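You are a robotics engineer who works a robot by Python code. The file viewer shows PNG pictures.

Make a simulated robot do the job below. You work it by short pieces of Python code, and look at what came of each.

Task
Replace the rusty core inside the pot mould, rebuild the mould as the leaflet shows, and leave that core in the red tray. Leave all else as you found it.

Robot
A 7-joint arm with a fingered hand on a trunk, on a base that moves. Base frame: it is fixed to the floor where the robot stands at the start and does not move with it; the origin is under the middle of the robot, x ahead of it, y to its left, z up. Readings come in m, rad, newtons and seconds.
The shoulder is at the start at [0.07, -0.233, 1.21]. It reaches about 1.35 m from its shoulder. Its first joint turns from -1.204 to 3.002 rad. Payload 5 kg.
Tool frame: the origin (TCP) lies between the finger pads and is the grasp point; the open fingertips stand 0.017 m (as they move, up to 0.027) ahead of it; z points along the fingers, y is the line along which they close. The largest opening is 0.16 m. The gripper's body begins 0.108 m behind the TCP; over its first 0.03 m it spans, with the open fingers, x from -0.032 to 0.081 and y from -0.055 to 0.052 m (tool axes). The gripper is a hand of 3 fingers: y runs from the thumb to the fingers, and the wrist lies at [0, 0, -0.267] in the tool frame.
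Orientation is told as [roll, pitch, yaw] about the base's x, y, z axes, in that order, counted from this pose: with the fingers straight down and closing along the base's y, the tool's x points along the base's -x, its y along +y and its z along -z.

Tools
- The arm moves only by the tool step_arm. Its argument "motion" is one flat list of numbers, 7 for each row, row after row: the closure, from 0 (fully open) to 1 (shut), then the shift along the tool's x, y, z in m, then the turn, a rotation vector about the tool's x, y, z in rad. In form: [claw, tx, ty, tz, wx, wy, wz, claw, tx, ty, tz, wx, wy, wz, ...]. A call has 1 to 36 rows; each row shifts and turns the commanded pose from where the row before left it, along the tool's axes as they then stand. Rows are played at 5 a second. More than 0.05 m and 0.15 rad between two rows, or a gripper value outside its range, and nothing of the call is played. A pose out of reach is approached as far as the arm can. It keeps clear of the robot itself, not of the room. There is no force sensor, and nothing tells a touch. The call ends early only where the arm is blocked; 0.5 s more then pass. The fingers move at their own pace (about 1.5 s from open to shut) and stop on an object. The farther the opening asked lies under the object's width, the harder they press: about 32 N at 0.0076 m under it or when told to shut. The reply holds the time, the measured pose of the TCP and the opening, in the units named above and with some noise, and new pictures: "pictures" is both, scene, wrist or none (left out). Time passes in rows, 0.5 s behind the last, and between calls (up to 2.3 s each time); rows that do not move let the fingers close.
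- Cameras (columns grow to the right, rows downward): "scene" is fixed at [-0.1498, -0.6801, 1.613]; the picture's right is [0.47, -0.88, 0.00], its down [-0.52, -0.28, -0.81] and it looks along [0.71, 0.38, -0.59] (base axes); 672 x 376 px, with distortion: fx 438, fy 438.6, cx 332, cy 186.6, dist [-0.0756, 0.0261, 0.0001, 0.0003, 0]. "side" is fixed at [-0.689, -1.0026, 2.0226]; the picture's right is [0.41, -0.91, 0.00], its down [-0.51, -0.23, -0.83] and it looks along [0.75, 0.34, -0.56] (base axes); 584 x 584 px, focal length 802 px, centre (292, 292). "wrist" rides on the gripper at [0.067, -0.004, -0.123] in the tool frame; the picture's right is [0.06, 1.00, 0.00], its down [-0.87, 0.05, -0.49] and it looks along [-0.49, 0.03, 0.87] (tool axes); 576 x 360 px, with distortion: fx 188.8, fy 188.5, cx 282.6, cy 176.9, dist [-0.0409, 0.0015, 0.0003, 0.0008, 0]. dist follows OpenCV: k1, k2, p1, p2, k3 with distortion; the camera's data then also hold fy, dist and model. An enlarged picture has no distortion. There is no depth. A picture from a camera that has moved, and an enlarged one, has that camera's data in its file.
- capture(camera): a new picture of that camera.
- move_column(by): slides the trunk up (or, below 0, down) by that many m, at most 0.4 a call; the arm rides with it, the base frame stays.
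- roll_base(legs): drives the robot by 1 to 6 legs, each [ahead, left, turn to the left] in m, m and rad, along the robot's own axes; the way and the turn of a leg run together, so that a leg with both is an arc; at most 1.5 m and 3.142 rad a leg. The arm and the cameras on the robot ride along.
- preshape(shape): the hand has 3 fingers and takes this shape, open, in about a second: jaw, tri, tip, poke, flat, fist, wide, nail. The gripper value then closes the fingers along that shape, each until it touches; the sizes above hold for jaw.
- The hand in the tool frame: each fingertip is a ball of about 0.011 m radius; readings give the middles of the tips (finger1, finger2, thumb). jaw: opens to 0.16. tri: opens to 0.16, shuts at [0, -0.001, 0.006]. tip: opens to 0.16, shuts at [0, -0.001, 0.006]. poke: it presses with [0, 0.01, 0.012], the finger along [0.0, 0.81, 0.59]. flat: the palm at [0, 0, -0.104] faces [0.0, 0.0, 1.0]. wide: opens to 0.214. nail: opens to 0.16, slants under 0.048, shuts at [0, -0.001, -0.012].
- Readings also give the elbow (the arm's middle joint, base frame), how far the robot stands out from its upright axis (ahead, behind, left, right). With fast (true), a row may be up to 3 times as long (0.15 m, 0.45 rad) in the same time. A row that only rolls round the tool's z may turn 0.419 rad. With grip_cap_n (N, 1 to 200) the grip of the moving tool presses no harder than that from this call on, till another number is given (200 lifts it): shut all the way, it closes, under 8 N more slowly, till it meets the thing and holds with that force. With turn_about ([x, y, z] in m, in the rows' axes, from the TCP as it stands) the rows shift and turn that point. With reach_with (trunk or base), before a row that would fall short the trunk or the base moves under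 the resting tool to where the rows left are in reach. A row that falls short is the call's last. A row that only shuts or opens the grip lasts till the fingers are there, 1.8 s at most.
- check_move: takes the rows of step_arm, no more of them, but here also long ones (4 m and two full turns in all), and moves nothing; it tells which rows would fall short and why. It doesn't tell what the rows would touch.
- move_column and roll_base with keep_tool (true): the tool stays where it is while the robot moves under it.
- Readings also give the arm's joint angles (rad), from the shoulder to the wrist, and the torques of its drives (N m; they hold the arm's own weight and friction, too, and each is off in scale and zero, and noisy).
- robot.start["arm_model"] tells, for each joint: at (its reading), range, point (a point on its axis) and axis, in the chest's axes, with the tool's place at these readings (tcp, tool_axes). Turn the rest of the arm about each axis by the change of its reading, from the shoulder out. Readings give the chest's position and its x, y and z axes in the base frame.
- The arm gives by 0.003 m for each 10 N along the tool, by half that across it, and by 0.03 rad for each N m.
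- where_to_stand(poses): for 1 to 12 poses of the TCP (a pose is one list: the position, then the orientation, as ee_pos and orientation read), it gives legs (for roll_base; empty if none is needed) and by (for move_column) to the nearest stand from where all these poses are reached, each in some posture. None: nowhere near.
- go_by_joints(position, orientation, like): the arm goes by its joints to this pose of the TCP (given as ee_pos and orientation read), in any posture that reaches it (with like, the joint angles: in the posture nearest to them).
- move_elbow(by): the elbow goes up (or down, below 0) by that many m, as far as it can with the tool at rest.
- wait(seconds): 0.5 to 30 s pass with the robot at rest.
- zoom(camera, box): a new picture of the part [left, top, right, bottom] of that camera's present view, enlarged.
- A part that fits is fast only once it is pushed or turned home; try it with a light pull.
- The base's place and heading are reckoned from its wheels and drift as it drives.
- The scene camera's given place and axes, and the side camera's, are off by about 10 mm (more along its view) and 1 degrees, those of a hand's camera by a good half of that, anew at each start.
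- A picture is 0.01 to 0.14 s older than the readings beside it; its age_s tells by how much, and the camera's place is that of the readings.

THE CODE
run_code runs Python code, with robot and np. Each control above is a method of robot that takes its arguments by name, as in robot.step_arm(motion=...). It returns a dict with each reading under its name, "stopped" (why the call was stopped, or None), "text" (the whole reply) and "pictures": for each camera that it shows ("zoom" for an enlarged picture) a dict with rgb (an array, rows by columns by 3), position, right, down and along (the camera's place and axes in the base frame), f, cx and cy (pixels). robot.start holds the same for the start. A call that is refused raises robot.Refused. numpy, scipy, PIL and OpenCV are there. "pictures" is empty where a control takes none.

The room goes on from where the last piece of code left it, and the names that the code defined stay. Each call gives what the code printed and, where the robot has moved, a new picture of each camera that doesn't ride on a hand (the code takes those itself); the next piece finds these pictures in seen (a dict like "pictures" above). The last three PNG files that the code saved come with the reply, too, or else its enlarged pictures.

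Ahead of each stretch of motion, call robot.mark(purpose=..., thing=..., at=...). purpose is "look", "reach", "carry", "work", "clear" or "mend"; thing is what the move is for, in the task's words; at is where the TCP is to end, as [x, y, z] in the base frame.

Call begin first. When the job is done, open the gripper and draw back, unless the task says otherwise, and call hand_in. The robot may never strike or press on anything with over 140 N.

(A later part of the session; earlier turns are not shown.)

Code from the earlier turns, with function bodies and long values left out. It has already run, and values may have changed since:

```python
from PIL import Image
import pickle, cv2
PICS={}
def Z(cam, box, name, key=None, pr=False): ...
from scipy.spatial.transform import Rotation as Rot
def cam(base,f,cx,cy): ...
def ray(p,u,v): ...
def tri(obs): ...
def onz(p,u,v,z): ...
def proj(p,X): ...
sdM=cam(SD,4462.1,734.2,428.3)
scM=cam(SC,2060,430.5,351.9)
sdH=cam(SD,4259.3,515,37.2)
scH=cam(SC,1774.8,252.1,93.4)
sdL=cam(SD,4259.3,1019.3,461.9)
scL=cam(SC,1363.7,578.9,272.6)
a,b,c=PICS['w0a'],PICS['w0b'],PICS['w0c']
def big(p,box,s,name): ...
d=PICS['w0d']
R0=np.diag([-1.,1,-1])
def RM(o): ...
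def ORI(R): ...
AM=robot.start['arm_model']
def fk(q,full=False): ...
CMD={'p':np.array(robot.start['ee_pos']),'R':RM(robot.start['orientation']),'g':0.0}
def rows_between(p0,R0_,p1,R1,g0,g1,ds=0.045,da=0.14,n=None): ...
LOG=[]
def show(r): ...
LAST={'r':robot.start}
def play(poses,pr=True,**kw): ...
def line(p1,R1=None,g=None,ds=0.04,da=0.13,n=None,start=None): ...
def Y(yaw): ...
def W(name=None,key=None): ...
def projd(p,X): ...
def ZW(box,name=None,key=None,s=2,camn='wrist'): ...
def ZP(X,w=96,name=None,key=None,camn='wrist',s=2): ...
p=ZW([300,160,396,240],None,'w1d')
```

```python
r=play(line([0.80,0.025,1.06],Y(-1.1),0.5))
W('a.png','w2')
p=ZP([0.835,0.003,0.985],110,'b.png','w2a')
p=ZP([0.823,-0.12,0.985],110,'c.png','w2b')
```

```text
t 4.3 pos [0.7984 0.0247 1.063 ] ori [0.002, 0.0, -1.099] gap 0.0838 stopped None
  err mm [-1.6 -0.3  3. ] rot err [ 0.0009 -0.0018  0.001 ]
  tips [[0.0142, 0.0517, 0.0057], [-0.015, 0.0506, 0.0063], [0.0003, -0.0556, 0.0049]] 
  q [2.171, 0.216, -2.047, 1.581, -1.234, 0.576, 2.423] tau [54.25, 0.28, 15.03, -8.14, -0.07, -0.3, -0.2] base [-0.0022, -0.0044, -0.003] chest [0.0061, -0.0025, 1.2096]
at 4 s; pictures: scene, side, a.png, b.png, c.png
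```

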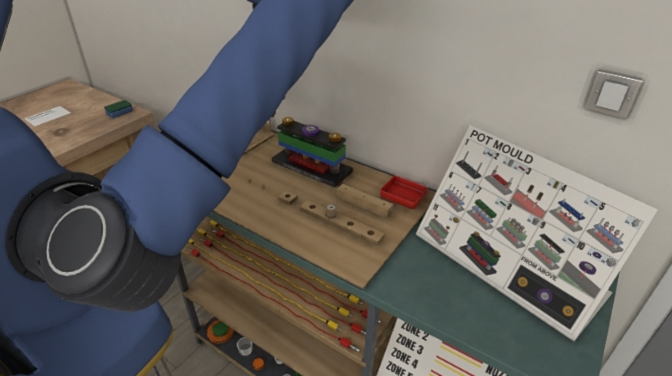

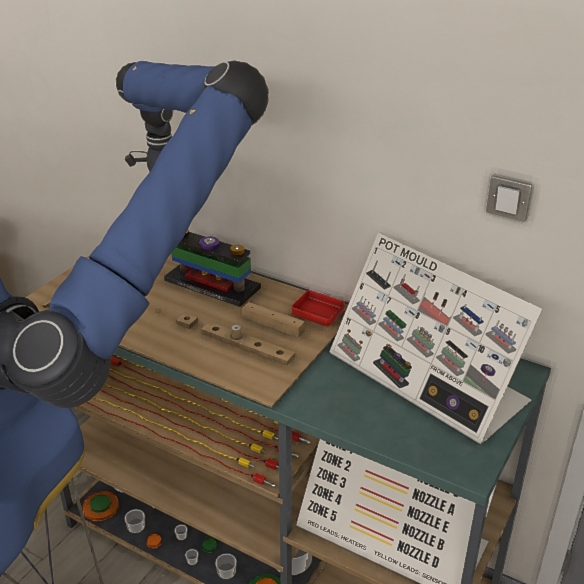

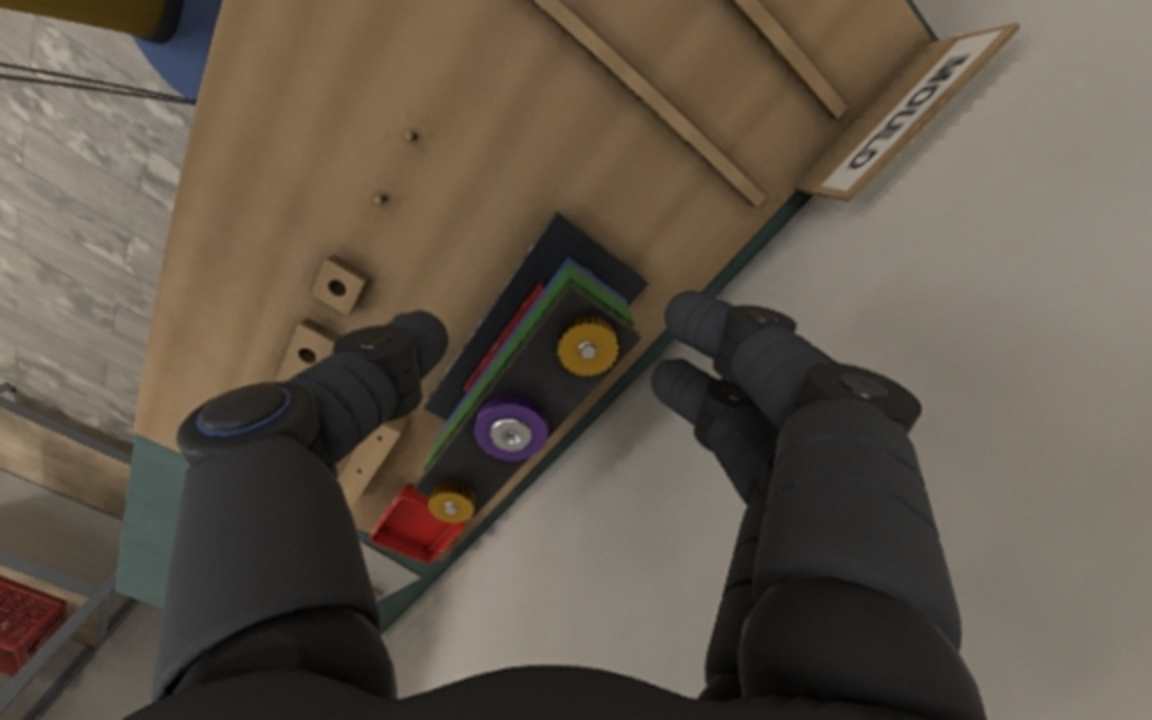

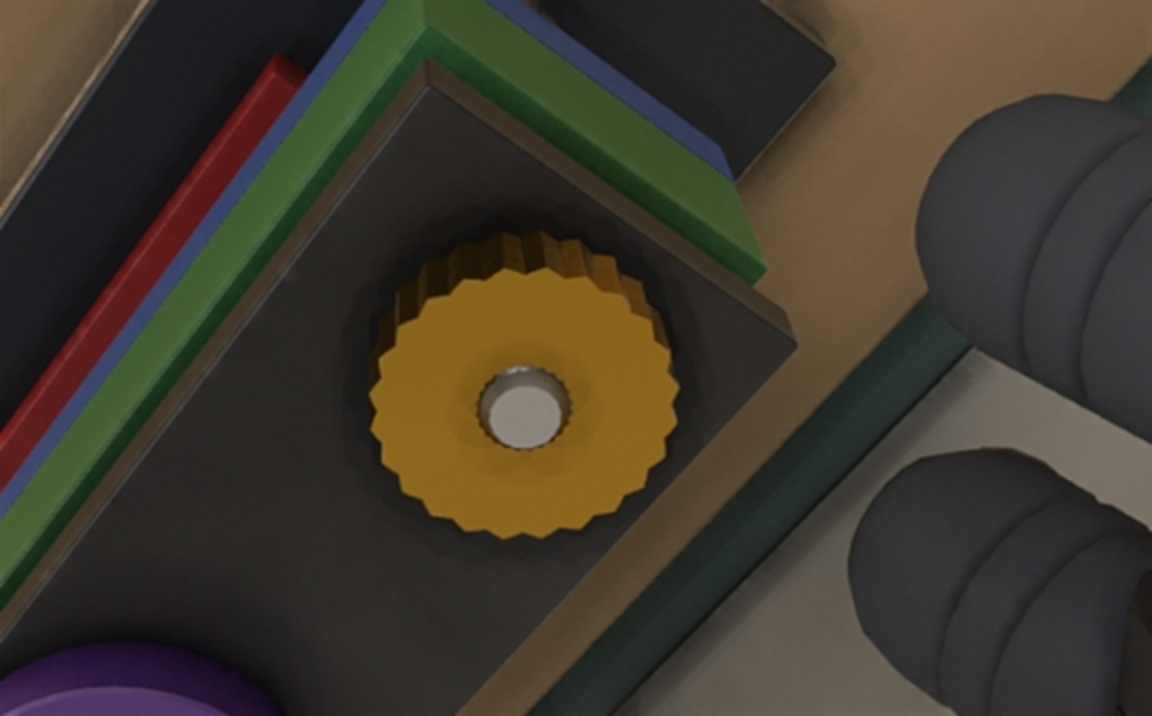

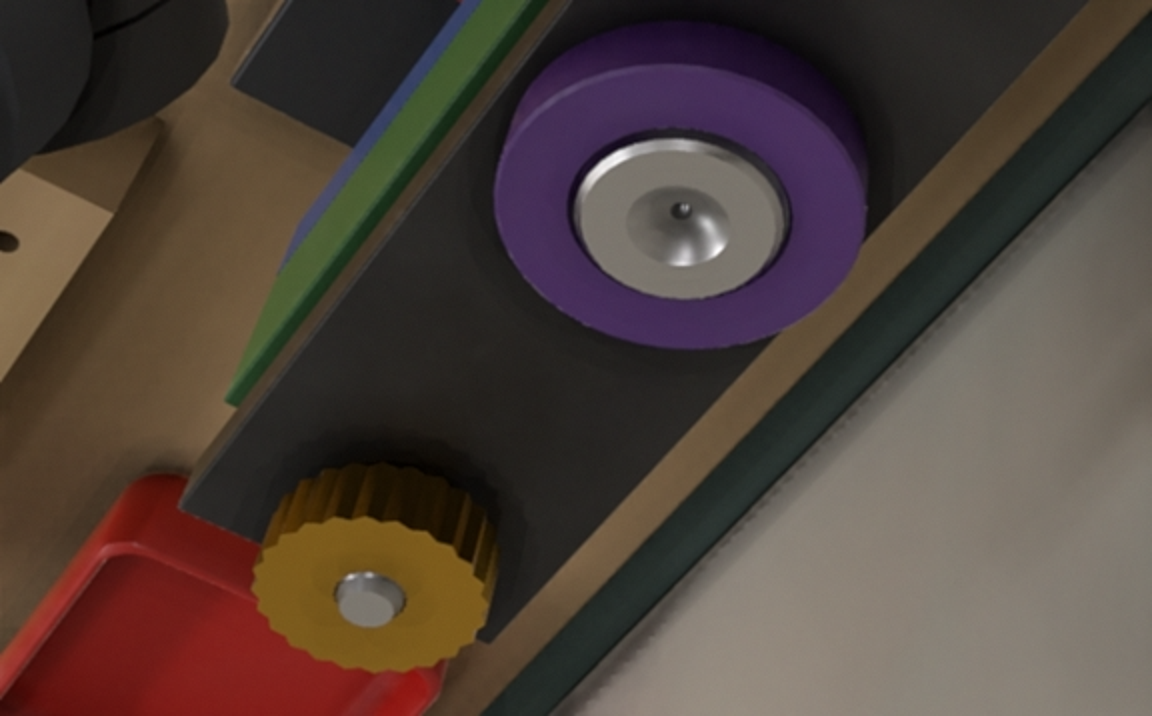

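```python
p=ZW([130,55,290,185],'a.png','w2c')
p=ZW([265,60,425,160],'b.png','w2d')
p=ZW([185,130,385,225],'c.png','w2e')
```

```text
at 4 s; pictures: a.png, b.png, c.png
```

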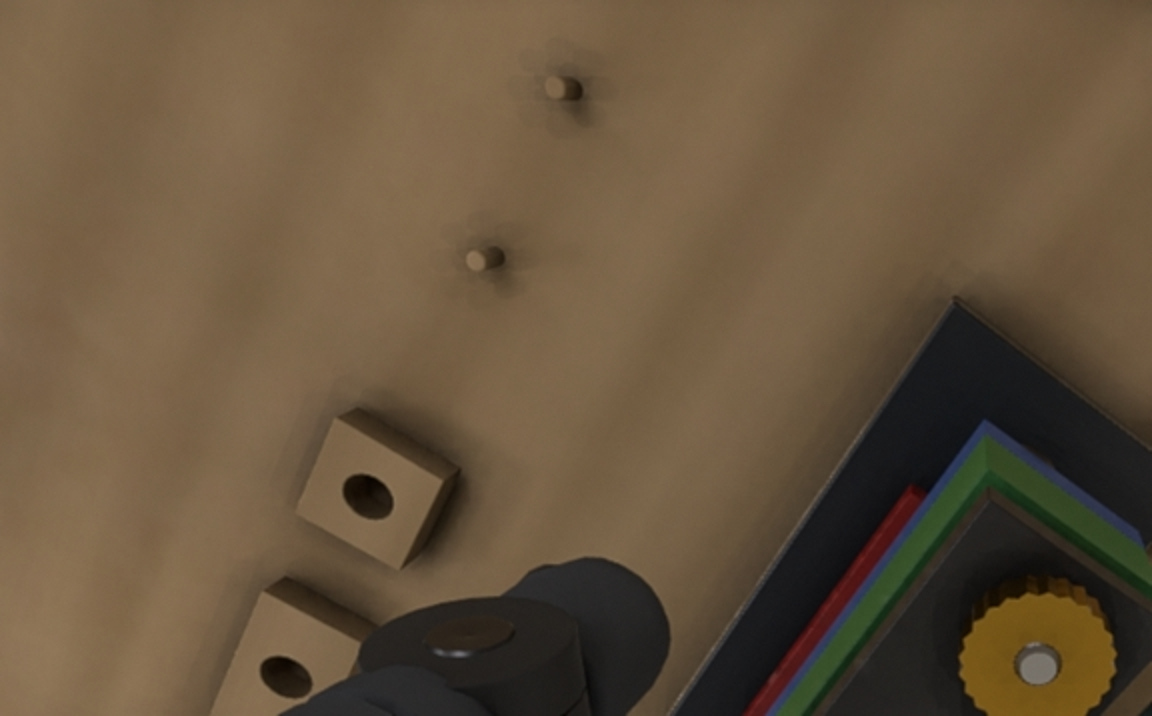

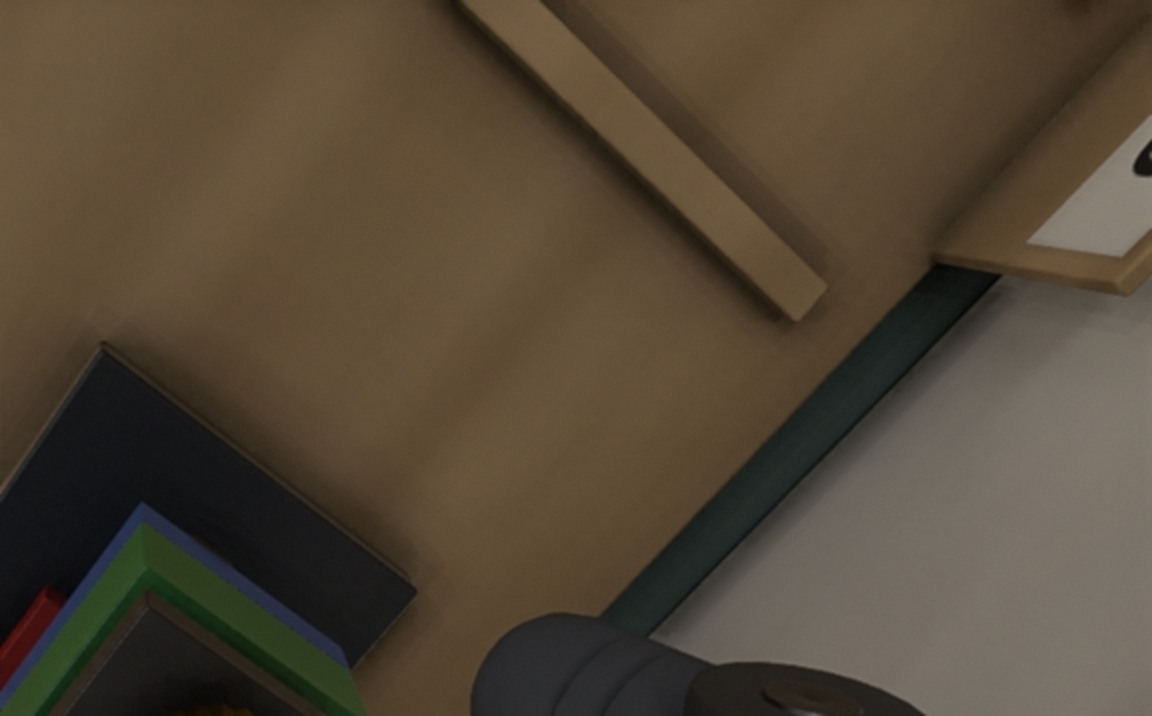

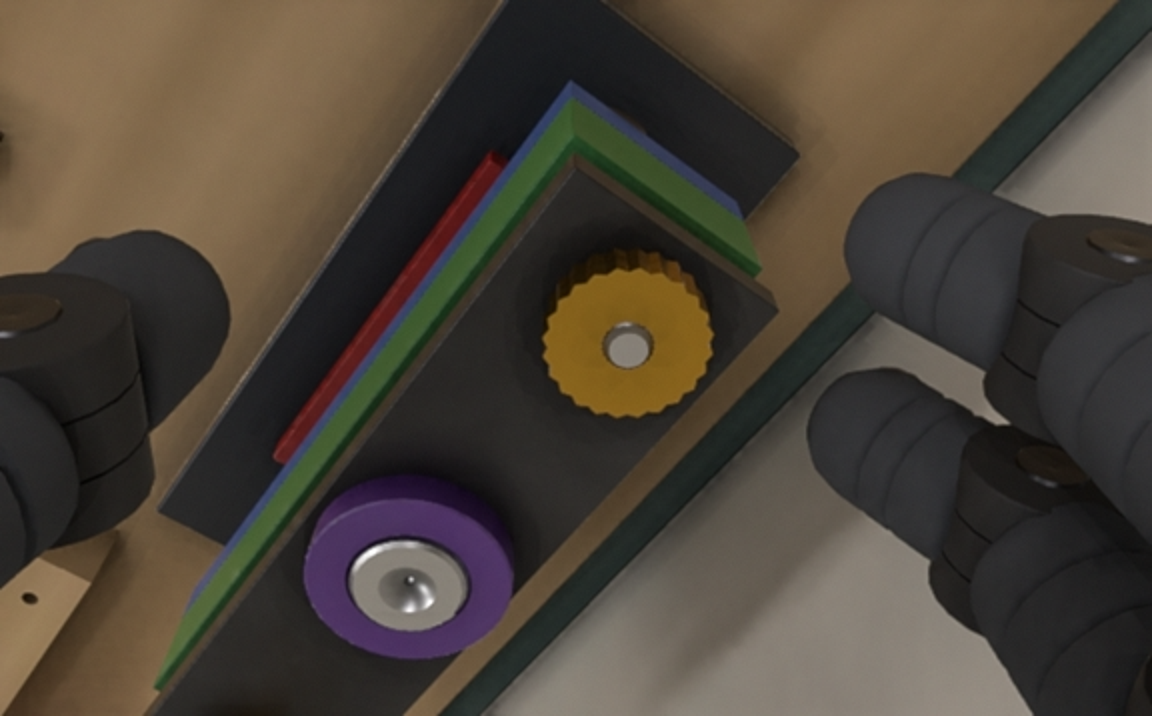

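```python
from scipy.optimize import least_squares
PICS.update(sdM=sdM,scM=scM,sdH=sdH,scH=scH,sdL=sdL,scL=scL)
for k in ('sdM','sdH','sdL'):PICS[k]['cam']='side'
for k in ('scM','scH','scL'):PICS[k]['cam']='scene'
OBS=[]
def add(key,s,**f):
    for n,uv in f.items(): OBS.append((key,n,np.array(uv,float)/s))
add('w0a',1,core=(72,112),hole1=(237,102),hole3=(20,76),blk=(384,121),pin1=(216,234),pin2=(115,222),pin3=(13,212),b_fr=(334,251))
add('w0b',1,studR=(177,264),bush=(342,267),tp_fr=(153,207),g_fr=(197,175),b_fr=(299,53),pin1=(179,35),pin2=(80,24))
add('w0c',1,r1n=(231,39),r2n=(310,50),r1f=(251,277),r2f=(306,283))
add('w1a',2,studL=(877,418),studR=(213,635),bush=(536,510),tp_fl=(909,238),tp_bl=(1018,399),tp_fr=(103,521),g_fl=(909,160),g_bl=(1014,321),g_fr=(144,440),b_fr=(187,157),b_bl=(1087,116))
add('w1b',2,peg1=(552,130),peg2=(394,205),b_fl=(798,427),b_bl=(915,632),b_fr=(213,664))
add('w1c',2,r1n=(207,297),r2n=(528,107))
add('w2a',2,studL=(525,416),tp_fl=(429,84),tp_bl=(797,345),g_fl=(428,27),g_bl=(766,270),b_bl=(835,64))
add('w2b',2,studR=(369,604),bush=(681,222),tp_fr=(180,508),tp_br=(489,643),g_fr=(227,402),b_fr=(232,83),pin1=(8,241))
add('w2c',2,peg1=(556,88),peg2=(476,261),blk=(368,496),hole1=(286,677),b_fl=(955,302),tp_fl=(990,503),studL=(1038,667))
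add('w2d',2,r1f=(812,304),b_fl=(103,349),b_bl=(417,593))
add('sdM',1,studL=(124,84),studR=(430,179),bush=(275,142),tp_fl=(57,132),tp_fr=(436,255),tp_br=(502,199),g_fl=(61,176),g_fr=(440,295),g_br=(504,239),b_fl=(24,341),b_fr=(444,483),b_br=(561,381))
add('scM',1,studL=(222,33),studR=(444,109),bush=(330,77),tp_fl=(173,66),tp_fr=(446,163),tp_br=(495,126),g_fl=(175,97),g_fr=(446,197),g_br=(495,157),b_fl=(145,217),b_fr=(443,330),b_br=(529,264))
add('sdH',1,core=(219,226),hole1=(110,232),hole3=(334,315),hole4=(451,358),pin1=(303,118),pin2=(414,157),pin3=(528,196))
add('scH',1,core=(248,176),hole1=(173,175),hole3=(327,243),hole4=(410,281),pin1=(308,102),pin2=(383,133),pin3=(462,165),blk=(72,130))
add('sdL',1,peg1=(216,512),peg2=(307,545),r1f=(334,221),r2f=(215,182))
add('scL',1,peg1=(321,249),peg2=(364,268),r1f=(392,108),r2f=(338,89),r1n=(124,273))
def CR(p): return np.stack([p['right'],p['down'],p['along']],1)
def orth(M):
    U,S,Vt=np.linalg.svd(M);return U@Vt
def corr(p,e,dp=None):
    R=orth(CR(p));q=dict(p)
    pos=np.array(p['position'])+R@e[:3];R2=R@Rot.from_rotvec(e[3:6]).as_matrix()
    if dp is not None: pos=pos+dp[:3];R2=Rot.from_rotvec(dp[3:]).as_matrix()@R2
    q.update(position=pos,right=R2[:,0],down=R2[:,1],along=R2[:,2]);return q
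def posekey(k): return k.rstrip('abcdefghijklmnop') if k[0]=='w' else None
# structured mould: centre(x,y), yaw, and dims
def mould_pts(m):
    cx,cy,ps,sp,zs,zb,tl,tw,tz,gl,gw,gz,bl,bw,bz=m
    w=np.array([np.cos(ps),np.sin(ps),0]);u=np.array([-np.sin(ps),np.cos(ps),0]);c=np.array([cx,cy,0]);ez=np.array([0,0,1.])
    P={'studL':c+u*sp+ez*zs,'studR':c-u*sp+ez*zs,'bush':c+ez*zb}
    for n,l,wd,z in(('tp',tl,tw,tz),('g',gl,gw,gz),('b',bl,bw,bz)):
        for a,sa in(('f',-1),('b',1)):
            for b_,sb in(('l',1),('r',-1)):P[f'{n}_{a}{b_}']=c+w*wd*sa+u*l*sb+ez*z
    return P
M0=np.array([0.828,-0.083,-0.1,0.085,0.992,0.99,0.105,0.027,0.974,0.105,0.03,0.955,0.118,0.048,0.869])
FT=[] # fingertip observations: (key, tip position in tool frame, outline points)
def solveBA(verbose=True):
    mp=mould_pts(M0);free=sorted({n for _,n,_ in OBS if n not in mp})
    pk=sorted({posekey(k) for k,_,_ in OBS if posekey(k)})
    X0=[]
    for n in free:
        o=[(PICS[k],*uv) for k,m,uv in OBS if m==n]
        X0.append(tri(o)[0] if len(o)>1 and n!='hole4' else onz(*o[0],0.869))
    x0=np.r_[np.zeros(18),M0,np.ravel(X0),np.zeros(6*len(pk))]
    def unpack(x):
        E={'wrist':x[:6],'scene':x[6:12],'side':x[12:18]};m=x[18:33]
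        P=mould_pts(m);P.update({n:x[33+3*i:36+3*i] for i,n in enumerate(free)})
        o=33+3*len(free);D={k:x[o+6*i:o+6*i+6] for i,k in enumerate(pk)}
        return E,m,P,D
    def res(x):
        E,m,P,D=unpack(x);cs={k:corr(PICS[k],E[PICS[k]['cam']],D.get(posekey(k))) for k in {o[0] for o in OBS}}
        r=[(proj(cs[k],P[n])-uv)/0.8 for k,n,uv in OBS]
        r+=[E['wrist']/np.r_[[.005]*3,[.01]*3],E['scene']/np.r_[.01,.01,.02,[.017]*3],E['side']/np.r_[.01,.01,.02,[.017]*3]]
        r+=[D[k]/np.r_[[.0006]*3,[.0015]*3] for k in pk]
        for (pt,tip,pts) in FT:
            c=corr(pt,E['wrist']);dv=tip-c['position']
            r.append(np.array([(np.linalg.norm(np.cross(dv,ray(c,*uv)[1]))-0.0105)/0.001 for uv in pts]))
        return np.concatenate(r)
    s=least_squares(res,x0,loss='soft_l1',x_scale=0.01)
    E,m,P,D=unpack(s.x);sd=np.sqrt(np.diag(np.linalg.pinv(s.jac.T@s.jac)))
    if verbose:
        rr=res(s.x)[:2*len(OBS)].reshape(-1,2)*0.8
        print('rms',rr.std(),[(OBS[i][0],OBS[i][1],rr[i].round(1)) for i in range(len(OBS)) if np.abs(rr[i]).max()>2])
        print('E',E,'sd',sd[:6]);print('mould',m,'\nsd',sd[18:33])
        for i,n in enumerate(free):print(n,P[n],sd[33+3*i:36+3*i])
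        print(D)
    return E,m,P,D
E,m,P,D=solveBA()
```

```text
rms 0.7756525934521562 [('w0b', 'b_fr', array([-2. , -1.5])), ('sdM', 'tp_fr', array([-0.8, -2. ])), ('sdM', 'g_fl', array([ 0.3, -2.4])), ('sdM', 'g_fr', array([-3.1,  0. ])), ('scM', 'b_fr', array([0.1, 6.4]))]
E {'wrist': array([ 0.0055, -0.0038, -0.0035,  0.0021,  0.0037,  0.0064]), 'scene': array([-0.0064,  0.0018,  0.0145,  0.0049,  0.0006, -0.0093]), 'side': array([-0.0012,  0.0011, -0.0001,  0.0016, -0.0007,  0.0013])} sd [0.003  0.0036 0.0049 0.0017 0.0029 0.0043]
mould [ 0.8254 -0.0792 -0.1031  0.0852  0.9954  0.9895  0.1051  0.0275  0.9776
  0.105   0.0275  0.9555  0.1195  0.0492  0.8708] 
sd [0.0033 0.0027 0.0049 0.0006 0.0059 0.0059 0.0007 0.0002 0.0059 0.0007
 0.0002 0.0059 0.0008 0.0004 0.0062]
blk [ 0.6508 -0.106   0.8696] [0.0023 0.002  0.0061]
core [ 0.636  -0.2512  0.8956] [0.0022 0.0023 0.006 ]
hole1 [ 0.642  -0.1912  0.8693] [0.0022 0.0021 0.0061]
hole3 [ 0.6294 -0.3109  0.8695] [0.0023 0.0025 0.0061]
hole4 [ 0.6177 -0.3734  0.8741] [0.0062 0.0038 0.008 ]
peg1 [0.6661 0.038  0.8683] [0.0025 0.0022 0.0061]
peg2 [ 0.6601 -0.0165  0.8688] [0.0024 0.0021 0.0061]
pin1 [ 0.7382 -0.2415  0.8857] [0.0028 0.0026 0.0061]
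pin2 [ 0.7312 -0.3015  0.8856] [0.0028 0.0028 0.0061]
pin3 [ 0.7251 -0.3614  0.8857] [0.0028 0.003  0.0061]
r1f [0.9277 0.1371 0.863 ] [0.0043 0.0034 0.0064]
r1n [0.5502 0.1768 0.8635] [0.0024 0.0025 0.0062]
r2f [0.9348 0.2166 0.8637] [0.0046 0.0037 0.0064]
r2n [0.5585 0.2562 0.8627] [0.0027 0.0028 0.0063]
{'w0': array([-0.0001, -0.0001, -0.    ,  0.0015,  0.0004, -0.001 ]), 'w1': array([-0.    ,  0.0001,  0.0001, -0.0007, -0.0001,  0.0003]), 'w2': array([ 0.0001, -0.    , -0.0001, -0.0002,  0.0005,  0.0005])}
at 4 s; pictures: none, as the robot has not moved
```

```python
from scipy.ndimage import map_coordinates, gaussian_filter
def edge_refine(p,pts,nrm,rad=6,sig=0.8):
    im=gaussian_filter(p['rgb'].astype(float),(sig,sig,0));out=[];st=[]
    t=np.arange(-rad,rad+.01,0.25)
    for q,n in zip(pts,nrm):
        xy=q[None]+t[:,None]*n[None]
        v=np.stack([map_coordinates(im[...,c],[xy[:,1]-.5,xy[:,0]-.5],order=1,mode='nearest') for c in range(3)],1)
        g=np.linalg.norm(np.gradient(v,axis=0),axis=1);g=gaussian_filter(g,2);i=g.argmax()
        out.append(xy[i]);st.append(g[i]*4)
    return np.array(out),np.array(st)
def ball_outline(key,c,r,a0,a1,n=14):
    a=np.radians(np.linspace(a0,a1,n));N=np.stack([np.cos(a),np.sin(a)],1)
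    return edge_refine(PICS[key],np.array(c)/2+N*r/2,N,5)[0]
def overlay(p,groups,name,s=2):
    im=np.array(Image.fromarray(p['rgb']).resize((p['rgb'].shape[1]*s,p['rgb'].shape[0]*s),Image.BICUBIC))
    cols=[(0,255,0),(255,0,0),(0,200,255),(255,255,0),(255,0,255)]
    for i,g in enumerate(groups):
        for u,v in np.atleast_2d(g):
            if abs(u)<5000 and abs(v)<5000: cv2.circle(im,(int(round((u*s-.5)*8)),int(round((v*s-.5)*8))),10,cols[i%5],-1,cv2.LINE_AA,3)
    Image.fromarray(im).save(name)
o1=ball_outline('w2e',(920,248),75,130,280);o2=ball_outline('w2e',(874,434),66,140,280);o3=ball_outline('w2e',(146,316),85,-90,40)
o4=ball_outline('w1b',(238,305),105,-90,40)
def tipw(key,i):
    s=PICS[key]['state'];return np.array(s['ee_pos'])+RM(s['orientation'])@np.array(s['fingertips'][i])
for key,i,o in(('w2e',0,o1),('w2e',1,o2),('w2e',2,o3),('w1b',2,o4)):
    p=PICS[key];ds=np.array([ray(p,*uv)[1] for uv in o])
    n=np.linalg.lstsq(ds,np.ones(len(ds)),rcond=None)[0];al=np.arccos(1/np.linalg.norm(n));n/=np.linalg.norm(n)
    v=tipw(key,i)-p['position'];Rc=orth(CR(p))
    print(key,i,'radius',np.linalg.norm(v)*np.sin(al),'offset in cam axes mm',Rc.T@(n*np.linalg.norm(v)-v)*1000)
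overlay(PICS['w2e'],[o1,o2,o3,[proj(PICS['w2e'],tipw('w2e',i)) for i in range(3)],[proj(corr(PICS['w2e'],E['wrist']),tipw('w2e',i)) for i in range(3)]],'a.png')
```

```text
w2e 0 radius 0.009173483155880301 offset in cam axes mm [-4.9145  0.226   1.7404]
w2e 1 radius 0.009821046198155407 offset in cam axes mm [-3.0432  1.2375  0.8361]
w2e 2 radius 0.011374656982016415 offset in cam axes mm [0.7612 2.6822 0.4263]
w1b 2 radius 0.01142655971148783 offset in cam axes mm [-1.5916  3.1833 -0.5894]
at 4 s; pictures: a.png
```

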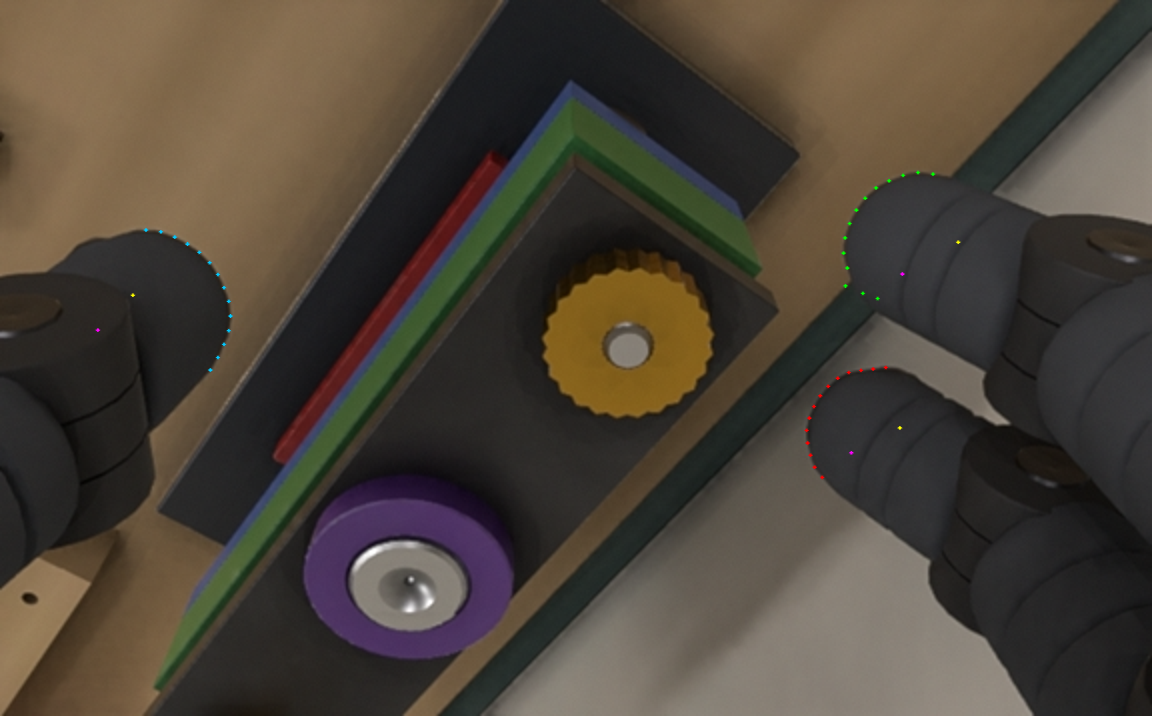

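```python
OBS[:]=[o for o in OBS if not(o[0]=='scM' and o[1]=='b_fr')]
FT[:]=[(PICS['w2e'],tipw('w2e',0),o1[3:],0.011),(PICS['w2e'],tipw('w2e',1),o2,0.011),(PICS['w2e'],tipw('w2e',2),o3,0.012),(PICS['w1b'],tipw('w1b',2),o4,0.012)]
import inspect
def solveBA(verbose=True,ftw=0.002):
    mp=mould_pts(M0);free=sorted({n for _,n,_ in OBS if n not in mp})
    pk=sorted({posekey(k) for k,_,_ in OBS if posekey(k)})
    X0=[]
    for n in free:
        o=[(PICS[k],*uv) for k,m,uv in OBS if m==n]
        X0.append(tri(o)[0] if len(o)>1 and n!='hole4' else onz(*o[0],0.869))
    x0=np.r_[np.zeros(18),M0,np.ravel(X0),np.zeros(6*len(pk)),0.0]
    def unpack(x):
        E={'wrist':x[:6],'scene':x[6:12],'side':x[12:18]};m=x[18:33]
        P=mould_pts(m);P.update({n:x[33+3*i:36+3*i] for i,n in enumerate(free)})
        o=33+3*len(free);D={k:x[o+6*i:o+6*i+6] for i,k in enumerate(pk)}
        return E,m,P,D
    def res(x):
        E,m,P,D=unpack(x);cs={k:corr(PICS[k],E[PICS[k]['cam']],D.get(posekey(k))) for k in {o[0] for o in OBS}}
        r=[(proj(cs[k],P[n])-uv)/0.8 for k,n,uv in OBS]
        r+=[E['wrist']/np.r_[[.005]*3,[.01]*3],E['scene']/np.r_[.01,.01,.02,[.017]*3],E['side']/np.r_[.01,.01,.02,[.017]*3]]
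        r+=[D[k]/np.r_[[.0006]*3,[.0015]*3] for k in pk]+[[x[-1]/0.0005]]
        for (pt,tip,pts,rad) in FT:
            c=corr(pt,E['wrist']);dv=tip-c['position']
            r.append(np.array([(np.linalg.norm(np.cross(dv,ray(c,*uv)[1]))-rad-x[-1])/ftw for uv in pts]))
        return np.concatenate(r)
    s=least_squares(res,x0,loss='soft_l1',x_scale=0.01)
    E,m,P,D=unpack(s.x);sd=np.sqrt(np.diag(np.linalg.pinv(s.jac.T@s.jac)))
    if verbose:
        rr=res(s.x)[:2*len(OBS)].reshape(-1,2)*0.8
        print('rms',rr.std(),[(OBS[i][0],OBS[i][1],rr[i].round(1)) for i in range(len(OBS)) if np.abs(rr[i]).max()>2])
        print('E',E,'sd',sd[:6],'dr',s.x[-1]);print('mould',m,'\nsd',sd[18:33])
        print('studs',P['studL'],P['studR'])
        for i,n in enumerate(free):print(n,P[n],sd[33+3*i:36+3*i])
        print(D)
    return E,m,P,D
E,m,P,D=solveBA()
def C(key):
    p=PICS[key];return corr(p,E[p['cam']],D.get(posekey(key)))
def circ(c,r,z=None,n=48):
    a=np.linspace(0,2*np.pi,n,endpoint=False);c=np.array(c,float)
    return np.stack([c[0]+r*np.cos(a),c[1]+r*np.sin(a),np.full(n,c[2] if z is None else z)],1)
def pj(c,Xs): return np.array([proj(c,X) for X in Xs])
for key,nm in(('w2a','a.png'),('w1a','b.png')):
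    c=C(key)
    overlay(PICS[key],[pj(c,circ(P['studL'],0.017,m[4]-0.003)),pj(c,circ(P['studL'],0.017,m[8])),pj(c,circ(P['studL'],0.005,m[4]-0.003,16)),pj(c,circ(P['bush'],0.025,m[8]+0.010))],nm)
```

```text
rms 0.6452275560425041 [('sdM', 'tp_fr', array([-0.9, -2. ])), ('sdM', 'g_fl', array([ 0.3, -2.4])), ('sdM', 'g_fr', array([-3.2,  0.1]))]
E {'wrist': array([ 0.0018, -0.0018, -0.0028,  0.0028,  0.0014,  0.0104]), 'scene': array([-0.0105,  0.0014,  0.0189,  0.0046,  0.004 , -0.0066]), 'side': array([-0.0084,  0.0005,  0.0089,  0.0011,  0.0026,  0.0041])} sd [0.0005 0.0006 0.0019 0.0017 0.0019 0.0027] dr -4.0024089090728306e-05
mould [ 0.8224 -0.0821 -0.1076  0.0846  0.9971  0.9911  0.1044  0.0273  0.9794
  0.1042  0.0273  0.9575  0.1187  0.0489  0.8732] 
sd [0.001  0.0013 0.0032 0.0003 0.002  0.0021 0.0004 0.0001 0.0021 0.0004
 0.0002 0.0021 0.0004 0.0002 0.0023]
studs [0.8314 0.002  0.9971] [ 0.8133 -0.1663  0.9971]
blk [ 0.6488 -0.1079  0.8722] [0.001  0.0012 0.0022]
core [ 0.6334 -0.2521  0.8981] [0.0012 0.0016 0.0022]
hole1 [ 0.6396 -0.1925  0.872 ] [0.0011 0.0014 0.0022]
hole3 [ 0.6265 -0.3114  0.8721] [0.0013 0.0017 0.0022]
hole4 [ 0.6151 -0.3732  0.8763] [0.006  0.0032 0.0057]
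peg1 [0.6646 0.035  0.8709] [0.0009 0.0009 0.0022]
peg2 [ 0.6584 -0.0191  0.8714] [0.0009 0.001  0.0022]
pin1 [ 0.7349 -0.2429  0.8881] [0.0012 0.0016 0.0022]
pin2 [ 0.7277 -0.3024  0.8881] [0.0013 0.0018 0.0022]
pin3 [ 0.7214 -0.3619  0.8882] [0.0014 0.0019 0.0022]
r1f [0.9249 0.1323 0.8655] [0.0015 0.0013 0.0025]
r1n [0.5501 0.1734 0.8662] [0.001  0.0009 0.0024]
r2f [0.9324 0.2113 0.8662] [0.0019 0.0015 0.0025]
r2n [0.5587 0.2523 0.8653] [0.0011 0.0009 0.0025]
{'w0': array([-0.0001, -0.0002, -0.    ,  0.0014,  0.0006, -0.0012]), 'w1': array([-0.0001,  0.0004,  0.0001, -0.0004,  0.0001,  0.0004]), 'w2': array([ 0.0003, -0.0002, -0.    , -0.0005,  0.0003,  0.0007])}
at 4 s; pictures: a.png, b.png
```

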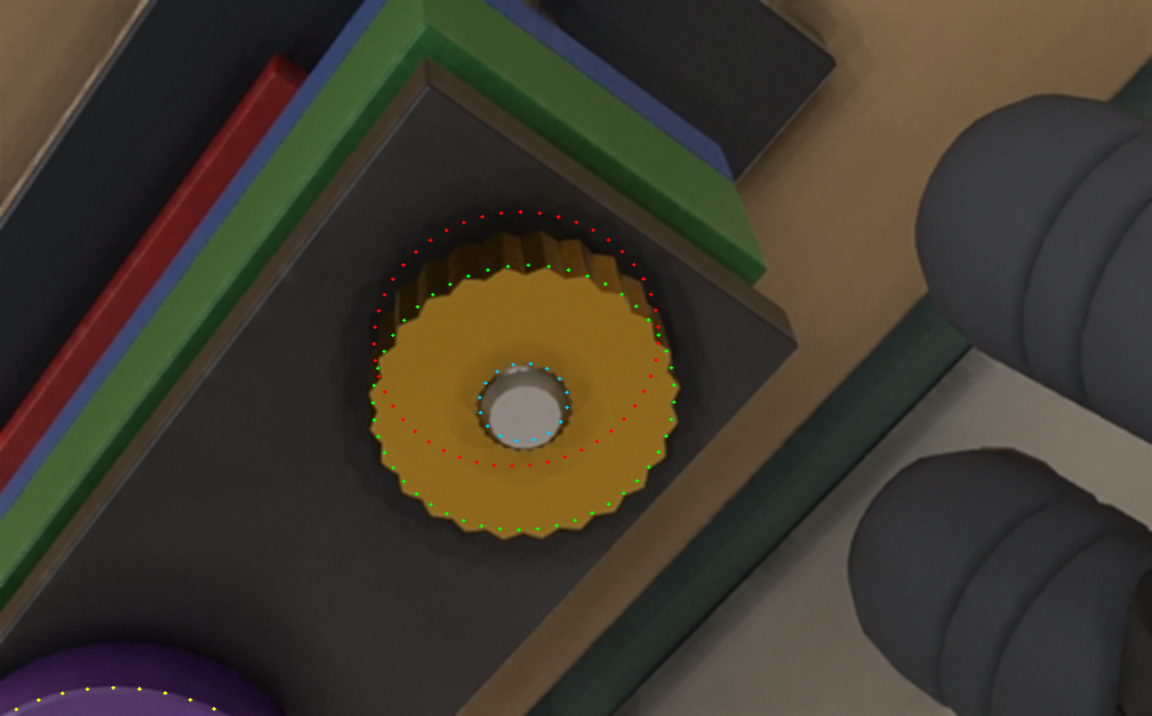

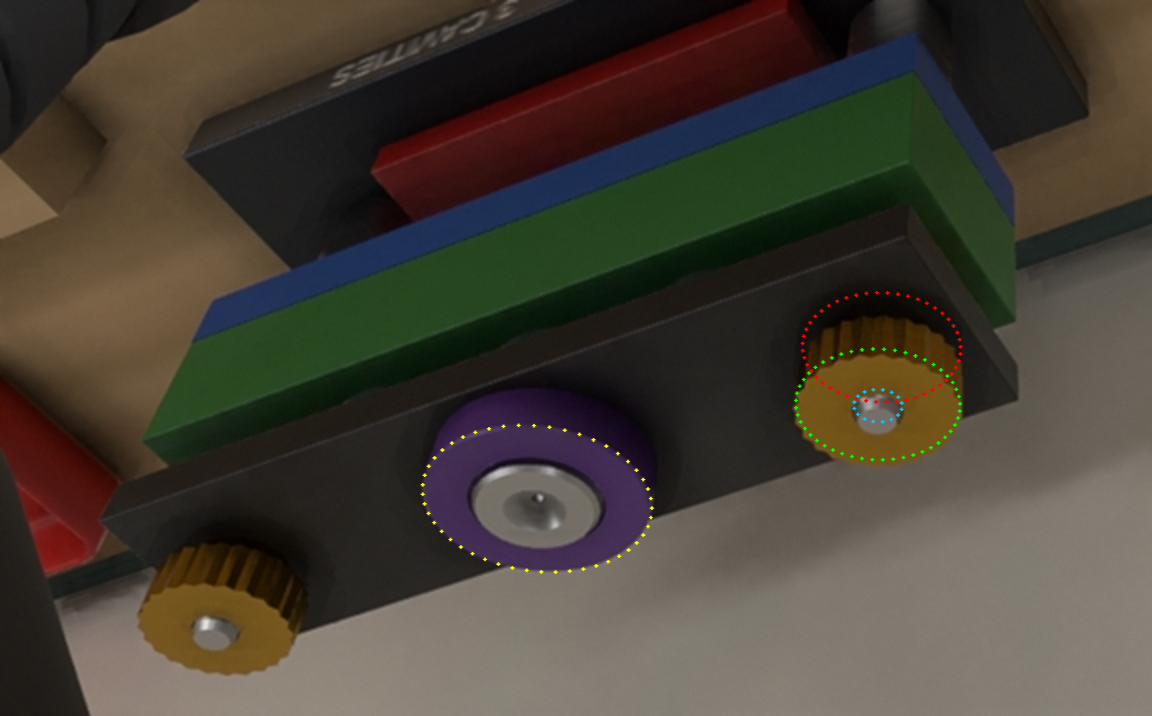

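```python
CMD['p']=CMD['p']+np.array([0,0,0.0028])
def tcp_for(c,yaw,off=(0,0.002,0)):
    return np.array(c,float)-Y(yaw)@np.array(off)
yaw0=-1.45
tgt=tcp_for([0.8314,0.002,1.022],yaw0)
r=play(line(tgt,Y(yaw0),0.62,ds=0.025))
p=ZW([205,125,365,225],'a.png','w3a')
p=ZW([205,200,365,300],'b.png','w3b')
W('c.png','w3')
```

```text
t 5.4 pos [0.8292 0.0002 1.0203] ori [0.003, -0.001, -1.455] gap 0.0526 stopped None
  err mm [-0.2 -1.6 -1.7] rot err [-0.0006 -0.0031 -0.005 ]
  tips [[0.0143, 0.035, 0.0048], [-0.0151, 0.0354, 0.0047], [-0.0002, -0.0351, 0.0032]] 
  q [2.096, 0.239, -2.049, 1.532, -1.248, 0.511, 2.709] tau [56.95, -0.5, 15.49, -6.81, -0.2, -0.31, -0.2] base [-0.0022, -0.0044, -0.003] chest [0.0059, -0.003, 1.2089]
at 5 s; pictures: scene, side, a.png, b.png, c.png
```

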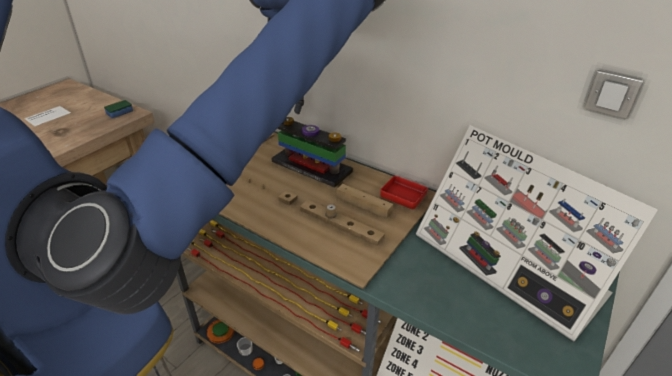

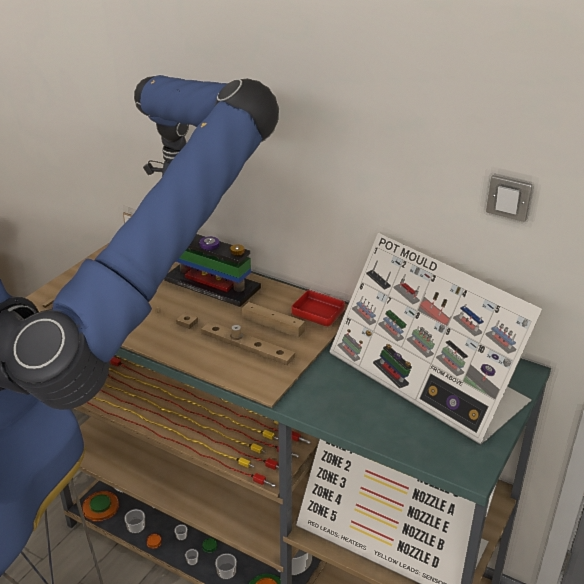

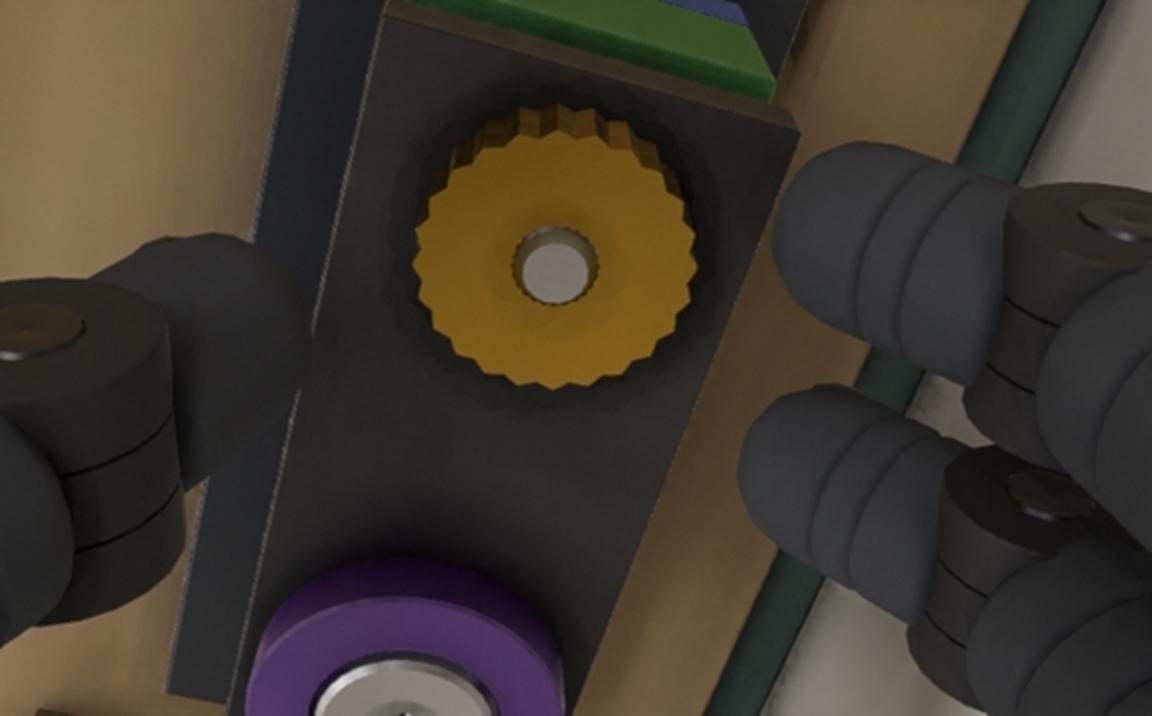

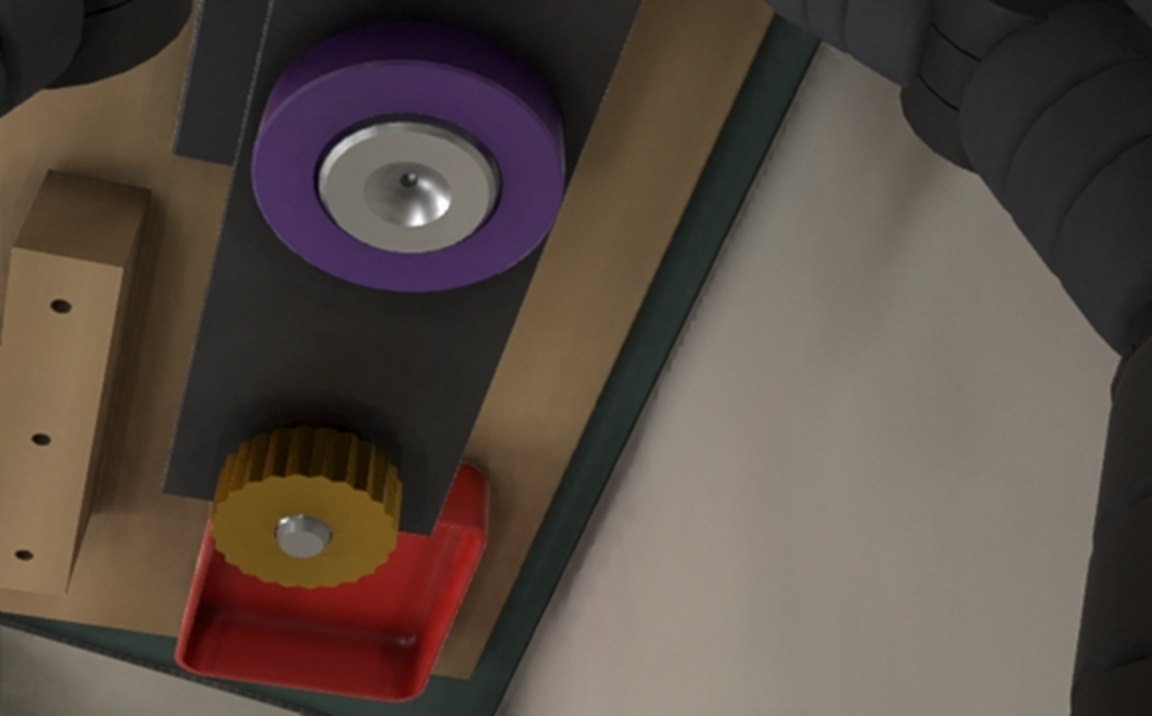

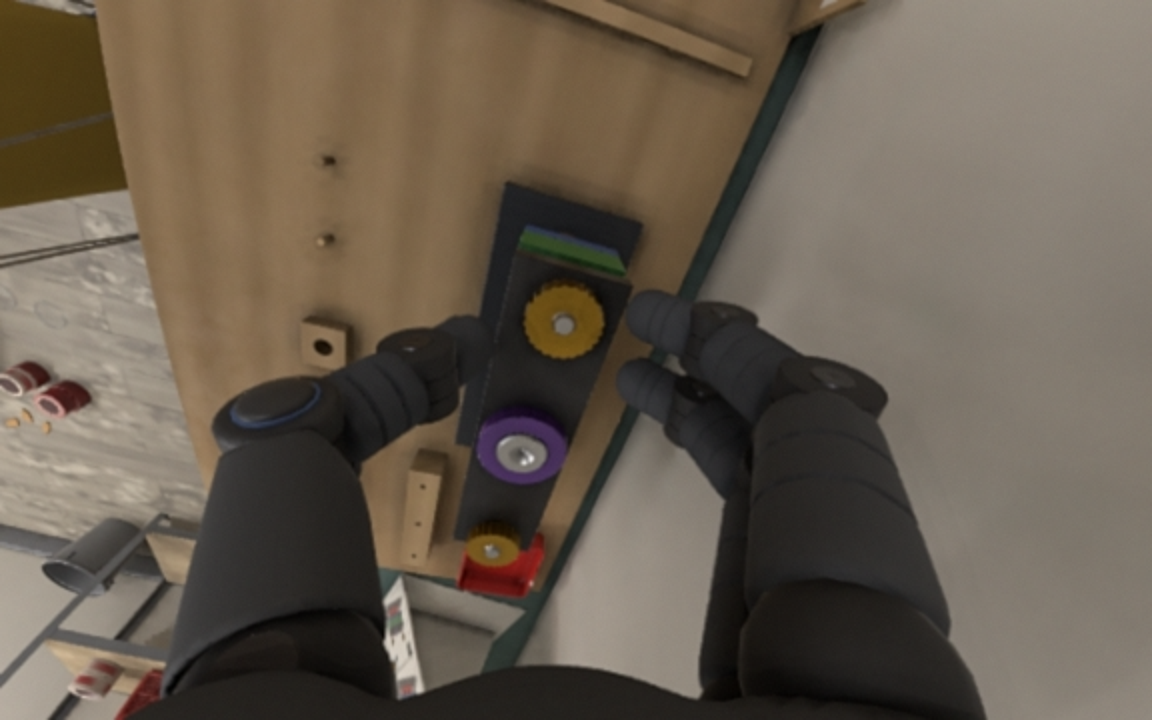

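```python
r0=robot.capture(camera='wrist');print(r0['text']);print(r0['pictures']['wrist']['position'],PICS['w3']['position'])
def rest(s=0.5,pr=True):
    r=robot.wait(seconds=s);LAST['r']=r;LOG.append((dict(CMD),{k:v for k,v in r.items() if k!='pictures'}))
    if pr:show(r)
    return r
for i in range(2):
    r=rest()
    c=robot.capture(camera='wrist')['pictures']['wrist'];print(c['position'],c['along'],c['right'])
    p_,R_=fk(r['joint angles']);A=np.array(r['chest axes']).T;print('fk',np.array(r['chest position'])+A@p_,ORI(A@R_))
p=ZW([205,125,365,225],'a.png','w4a')
p=ZW([205,200,365,300],'b.png','w4b')
p=ZW([120,70,330,200],'c.png','w4c')
```

```text
taken
[0.8171 0.0669 1.1427] [0.8171 0.0669 1.1427]
t 6.0 pos [0.8293 0.     1.0204] ori [0.006, -0.002, -1.45] gap 0.0605 stopped None
  err mm [-0.1 -1.8 -1.6] rot err [-0.0013 -0.0062  0.    ]
  tips [[0.0154, 0.0413, 0.006], [-0.015, 0.0402, 0.0058], [-0.0005, -0.0418, 0.0045]] 
  q [2.096, 0.239, -2.051, 1.534, -1.246, 0.51, 2.707] tau [56.17, -0.44, 15.59, -7.46, -0.26, -0.36, -0.16] base [-0.0022, -0.0044, -0.003] chest [0.0058, -0.0029, 1.2089]
[0.8173 0.0664 1.1425] [ 0.0938 -0.4832 -0.8705] [0.9836 0.1805 0.0058]
fk [ 0.8257 -0.0002  1.0239] [ 0.0089 -0.0017 -1.4505]
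t 6.5 pos [0.8293 0.     1.0205] ori [0.006, -0.002, -1.45] gap 0.0607 stopped None
  err mm [-0.1 -1.8 -1.5] rot err [-0.0013 -0.0062  0.    ]
  tips [[0.0154, 0.0413, 0.006], [-0.015, 0.0402, 0.0058], [-0.0005, -0.0418, 0.0045]] 
  q [2.096, 0.239, -2.051, 1.534, -1.246, 0.51, 2.707] tau [56.17, -0.95, 15.63, -6.66, -0.18, -0.3, -0.06] base [-0.0022, -0.0044, -0.003] chest [0.0058, -0.0029, 1.2089]
[0.8173 0.0664 1.1426] [ 0.094  -0.4832 -0.8705] [0.9835 0.1808 0.0058]
fk [ 0.8257 -0.0002  1.0239] [ 0.0089 -0.0017 -1.4505]
at 6 s; pictures: scene, side, a.png, b.png, c.png
```

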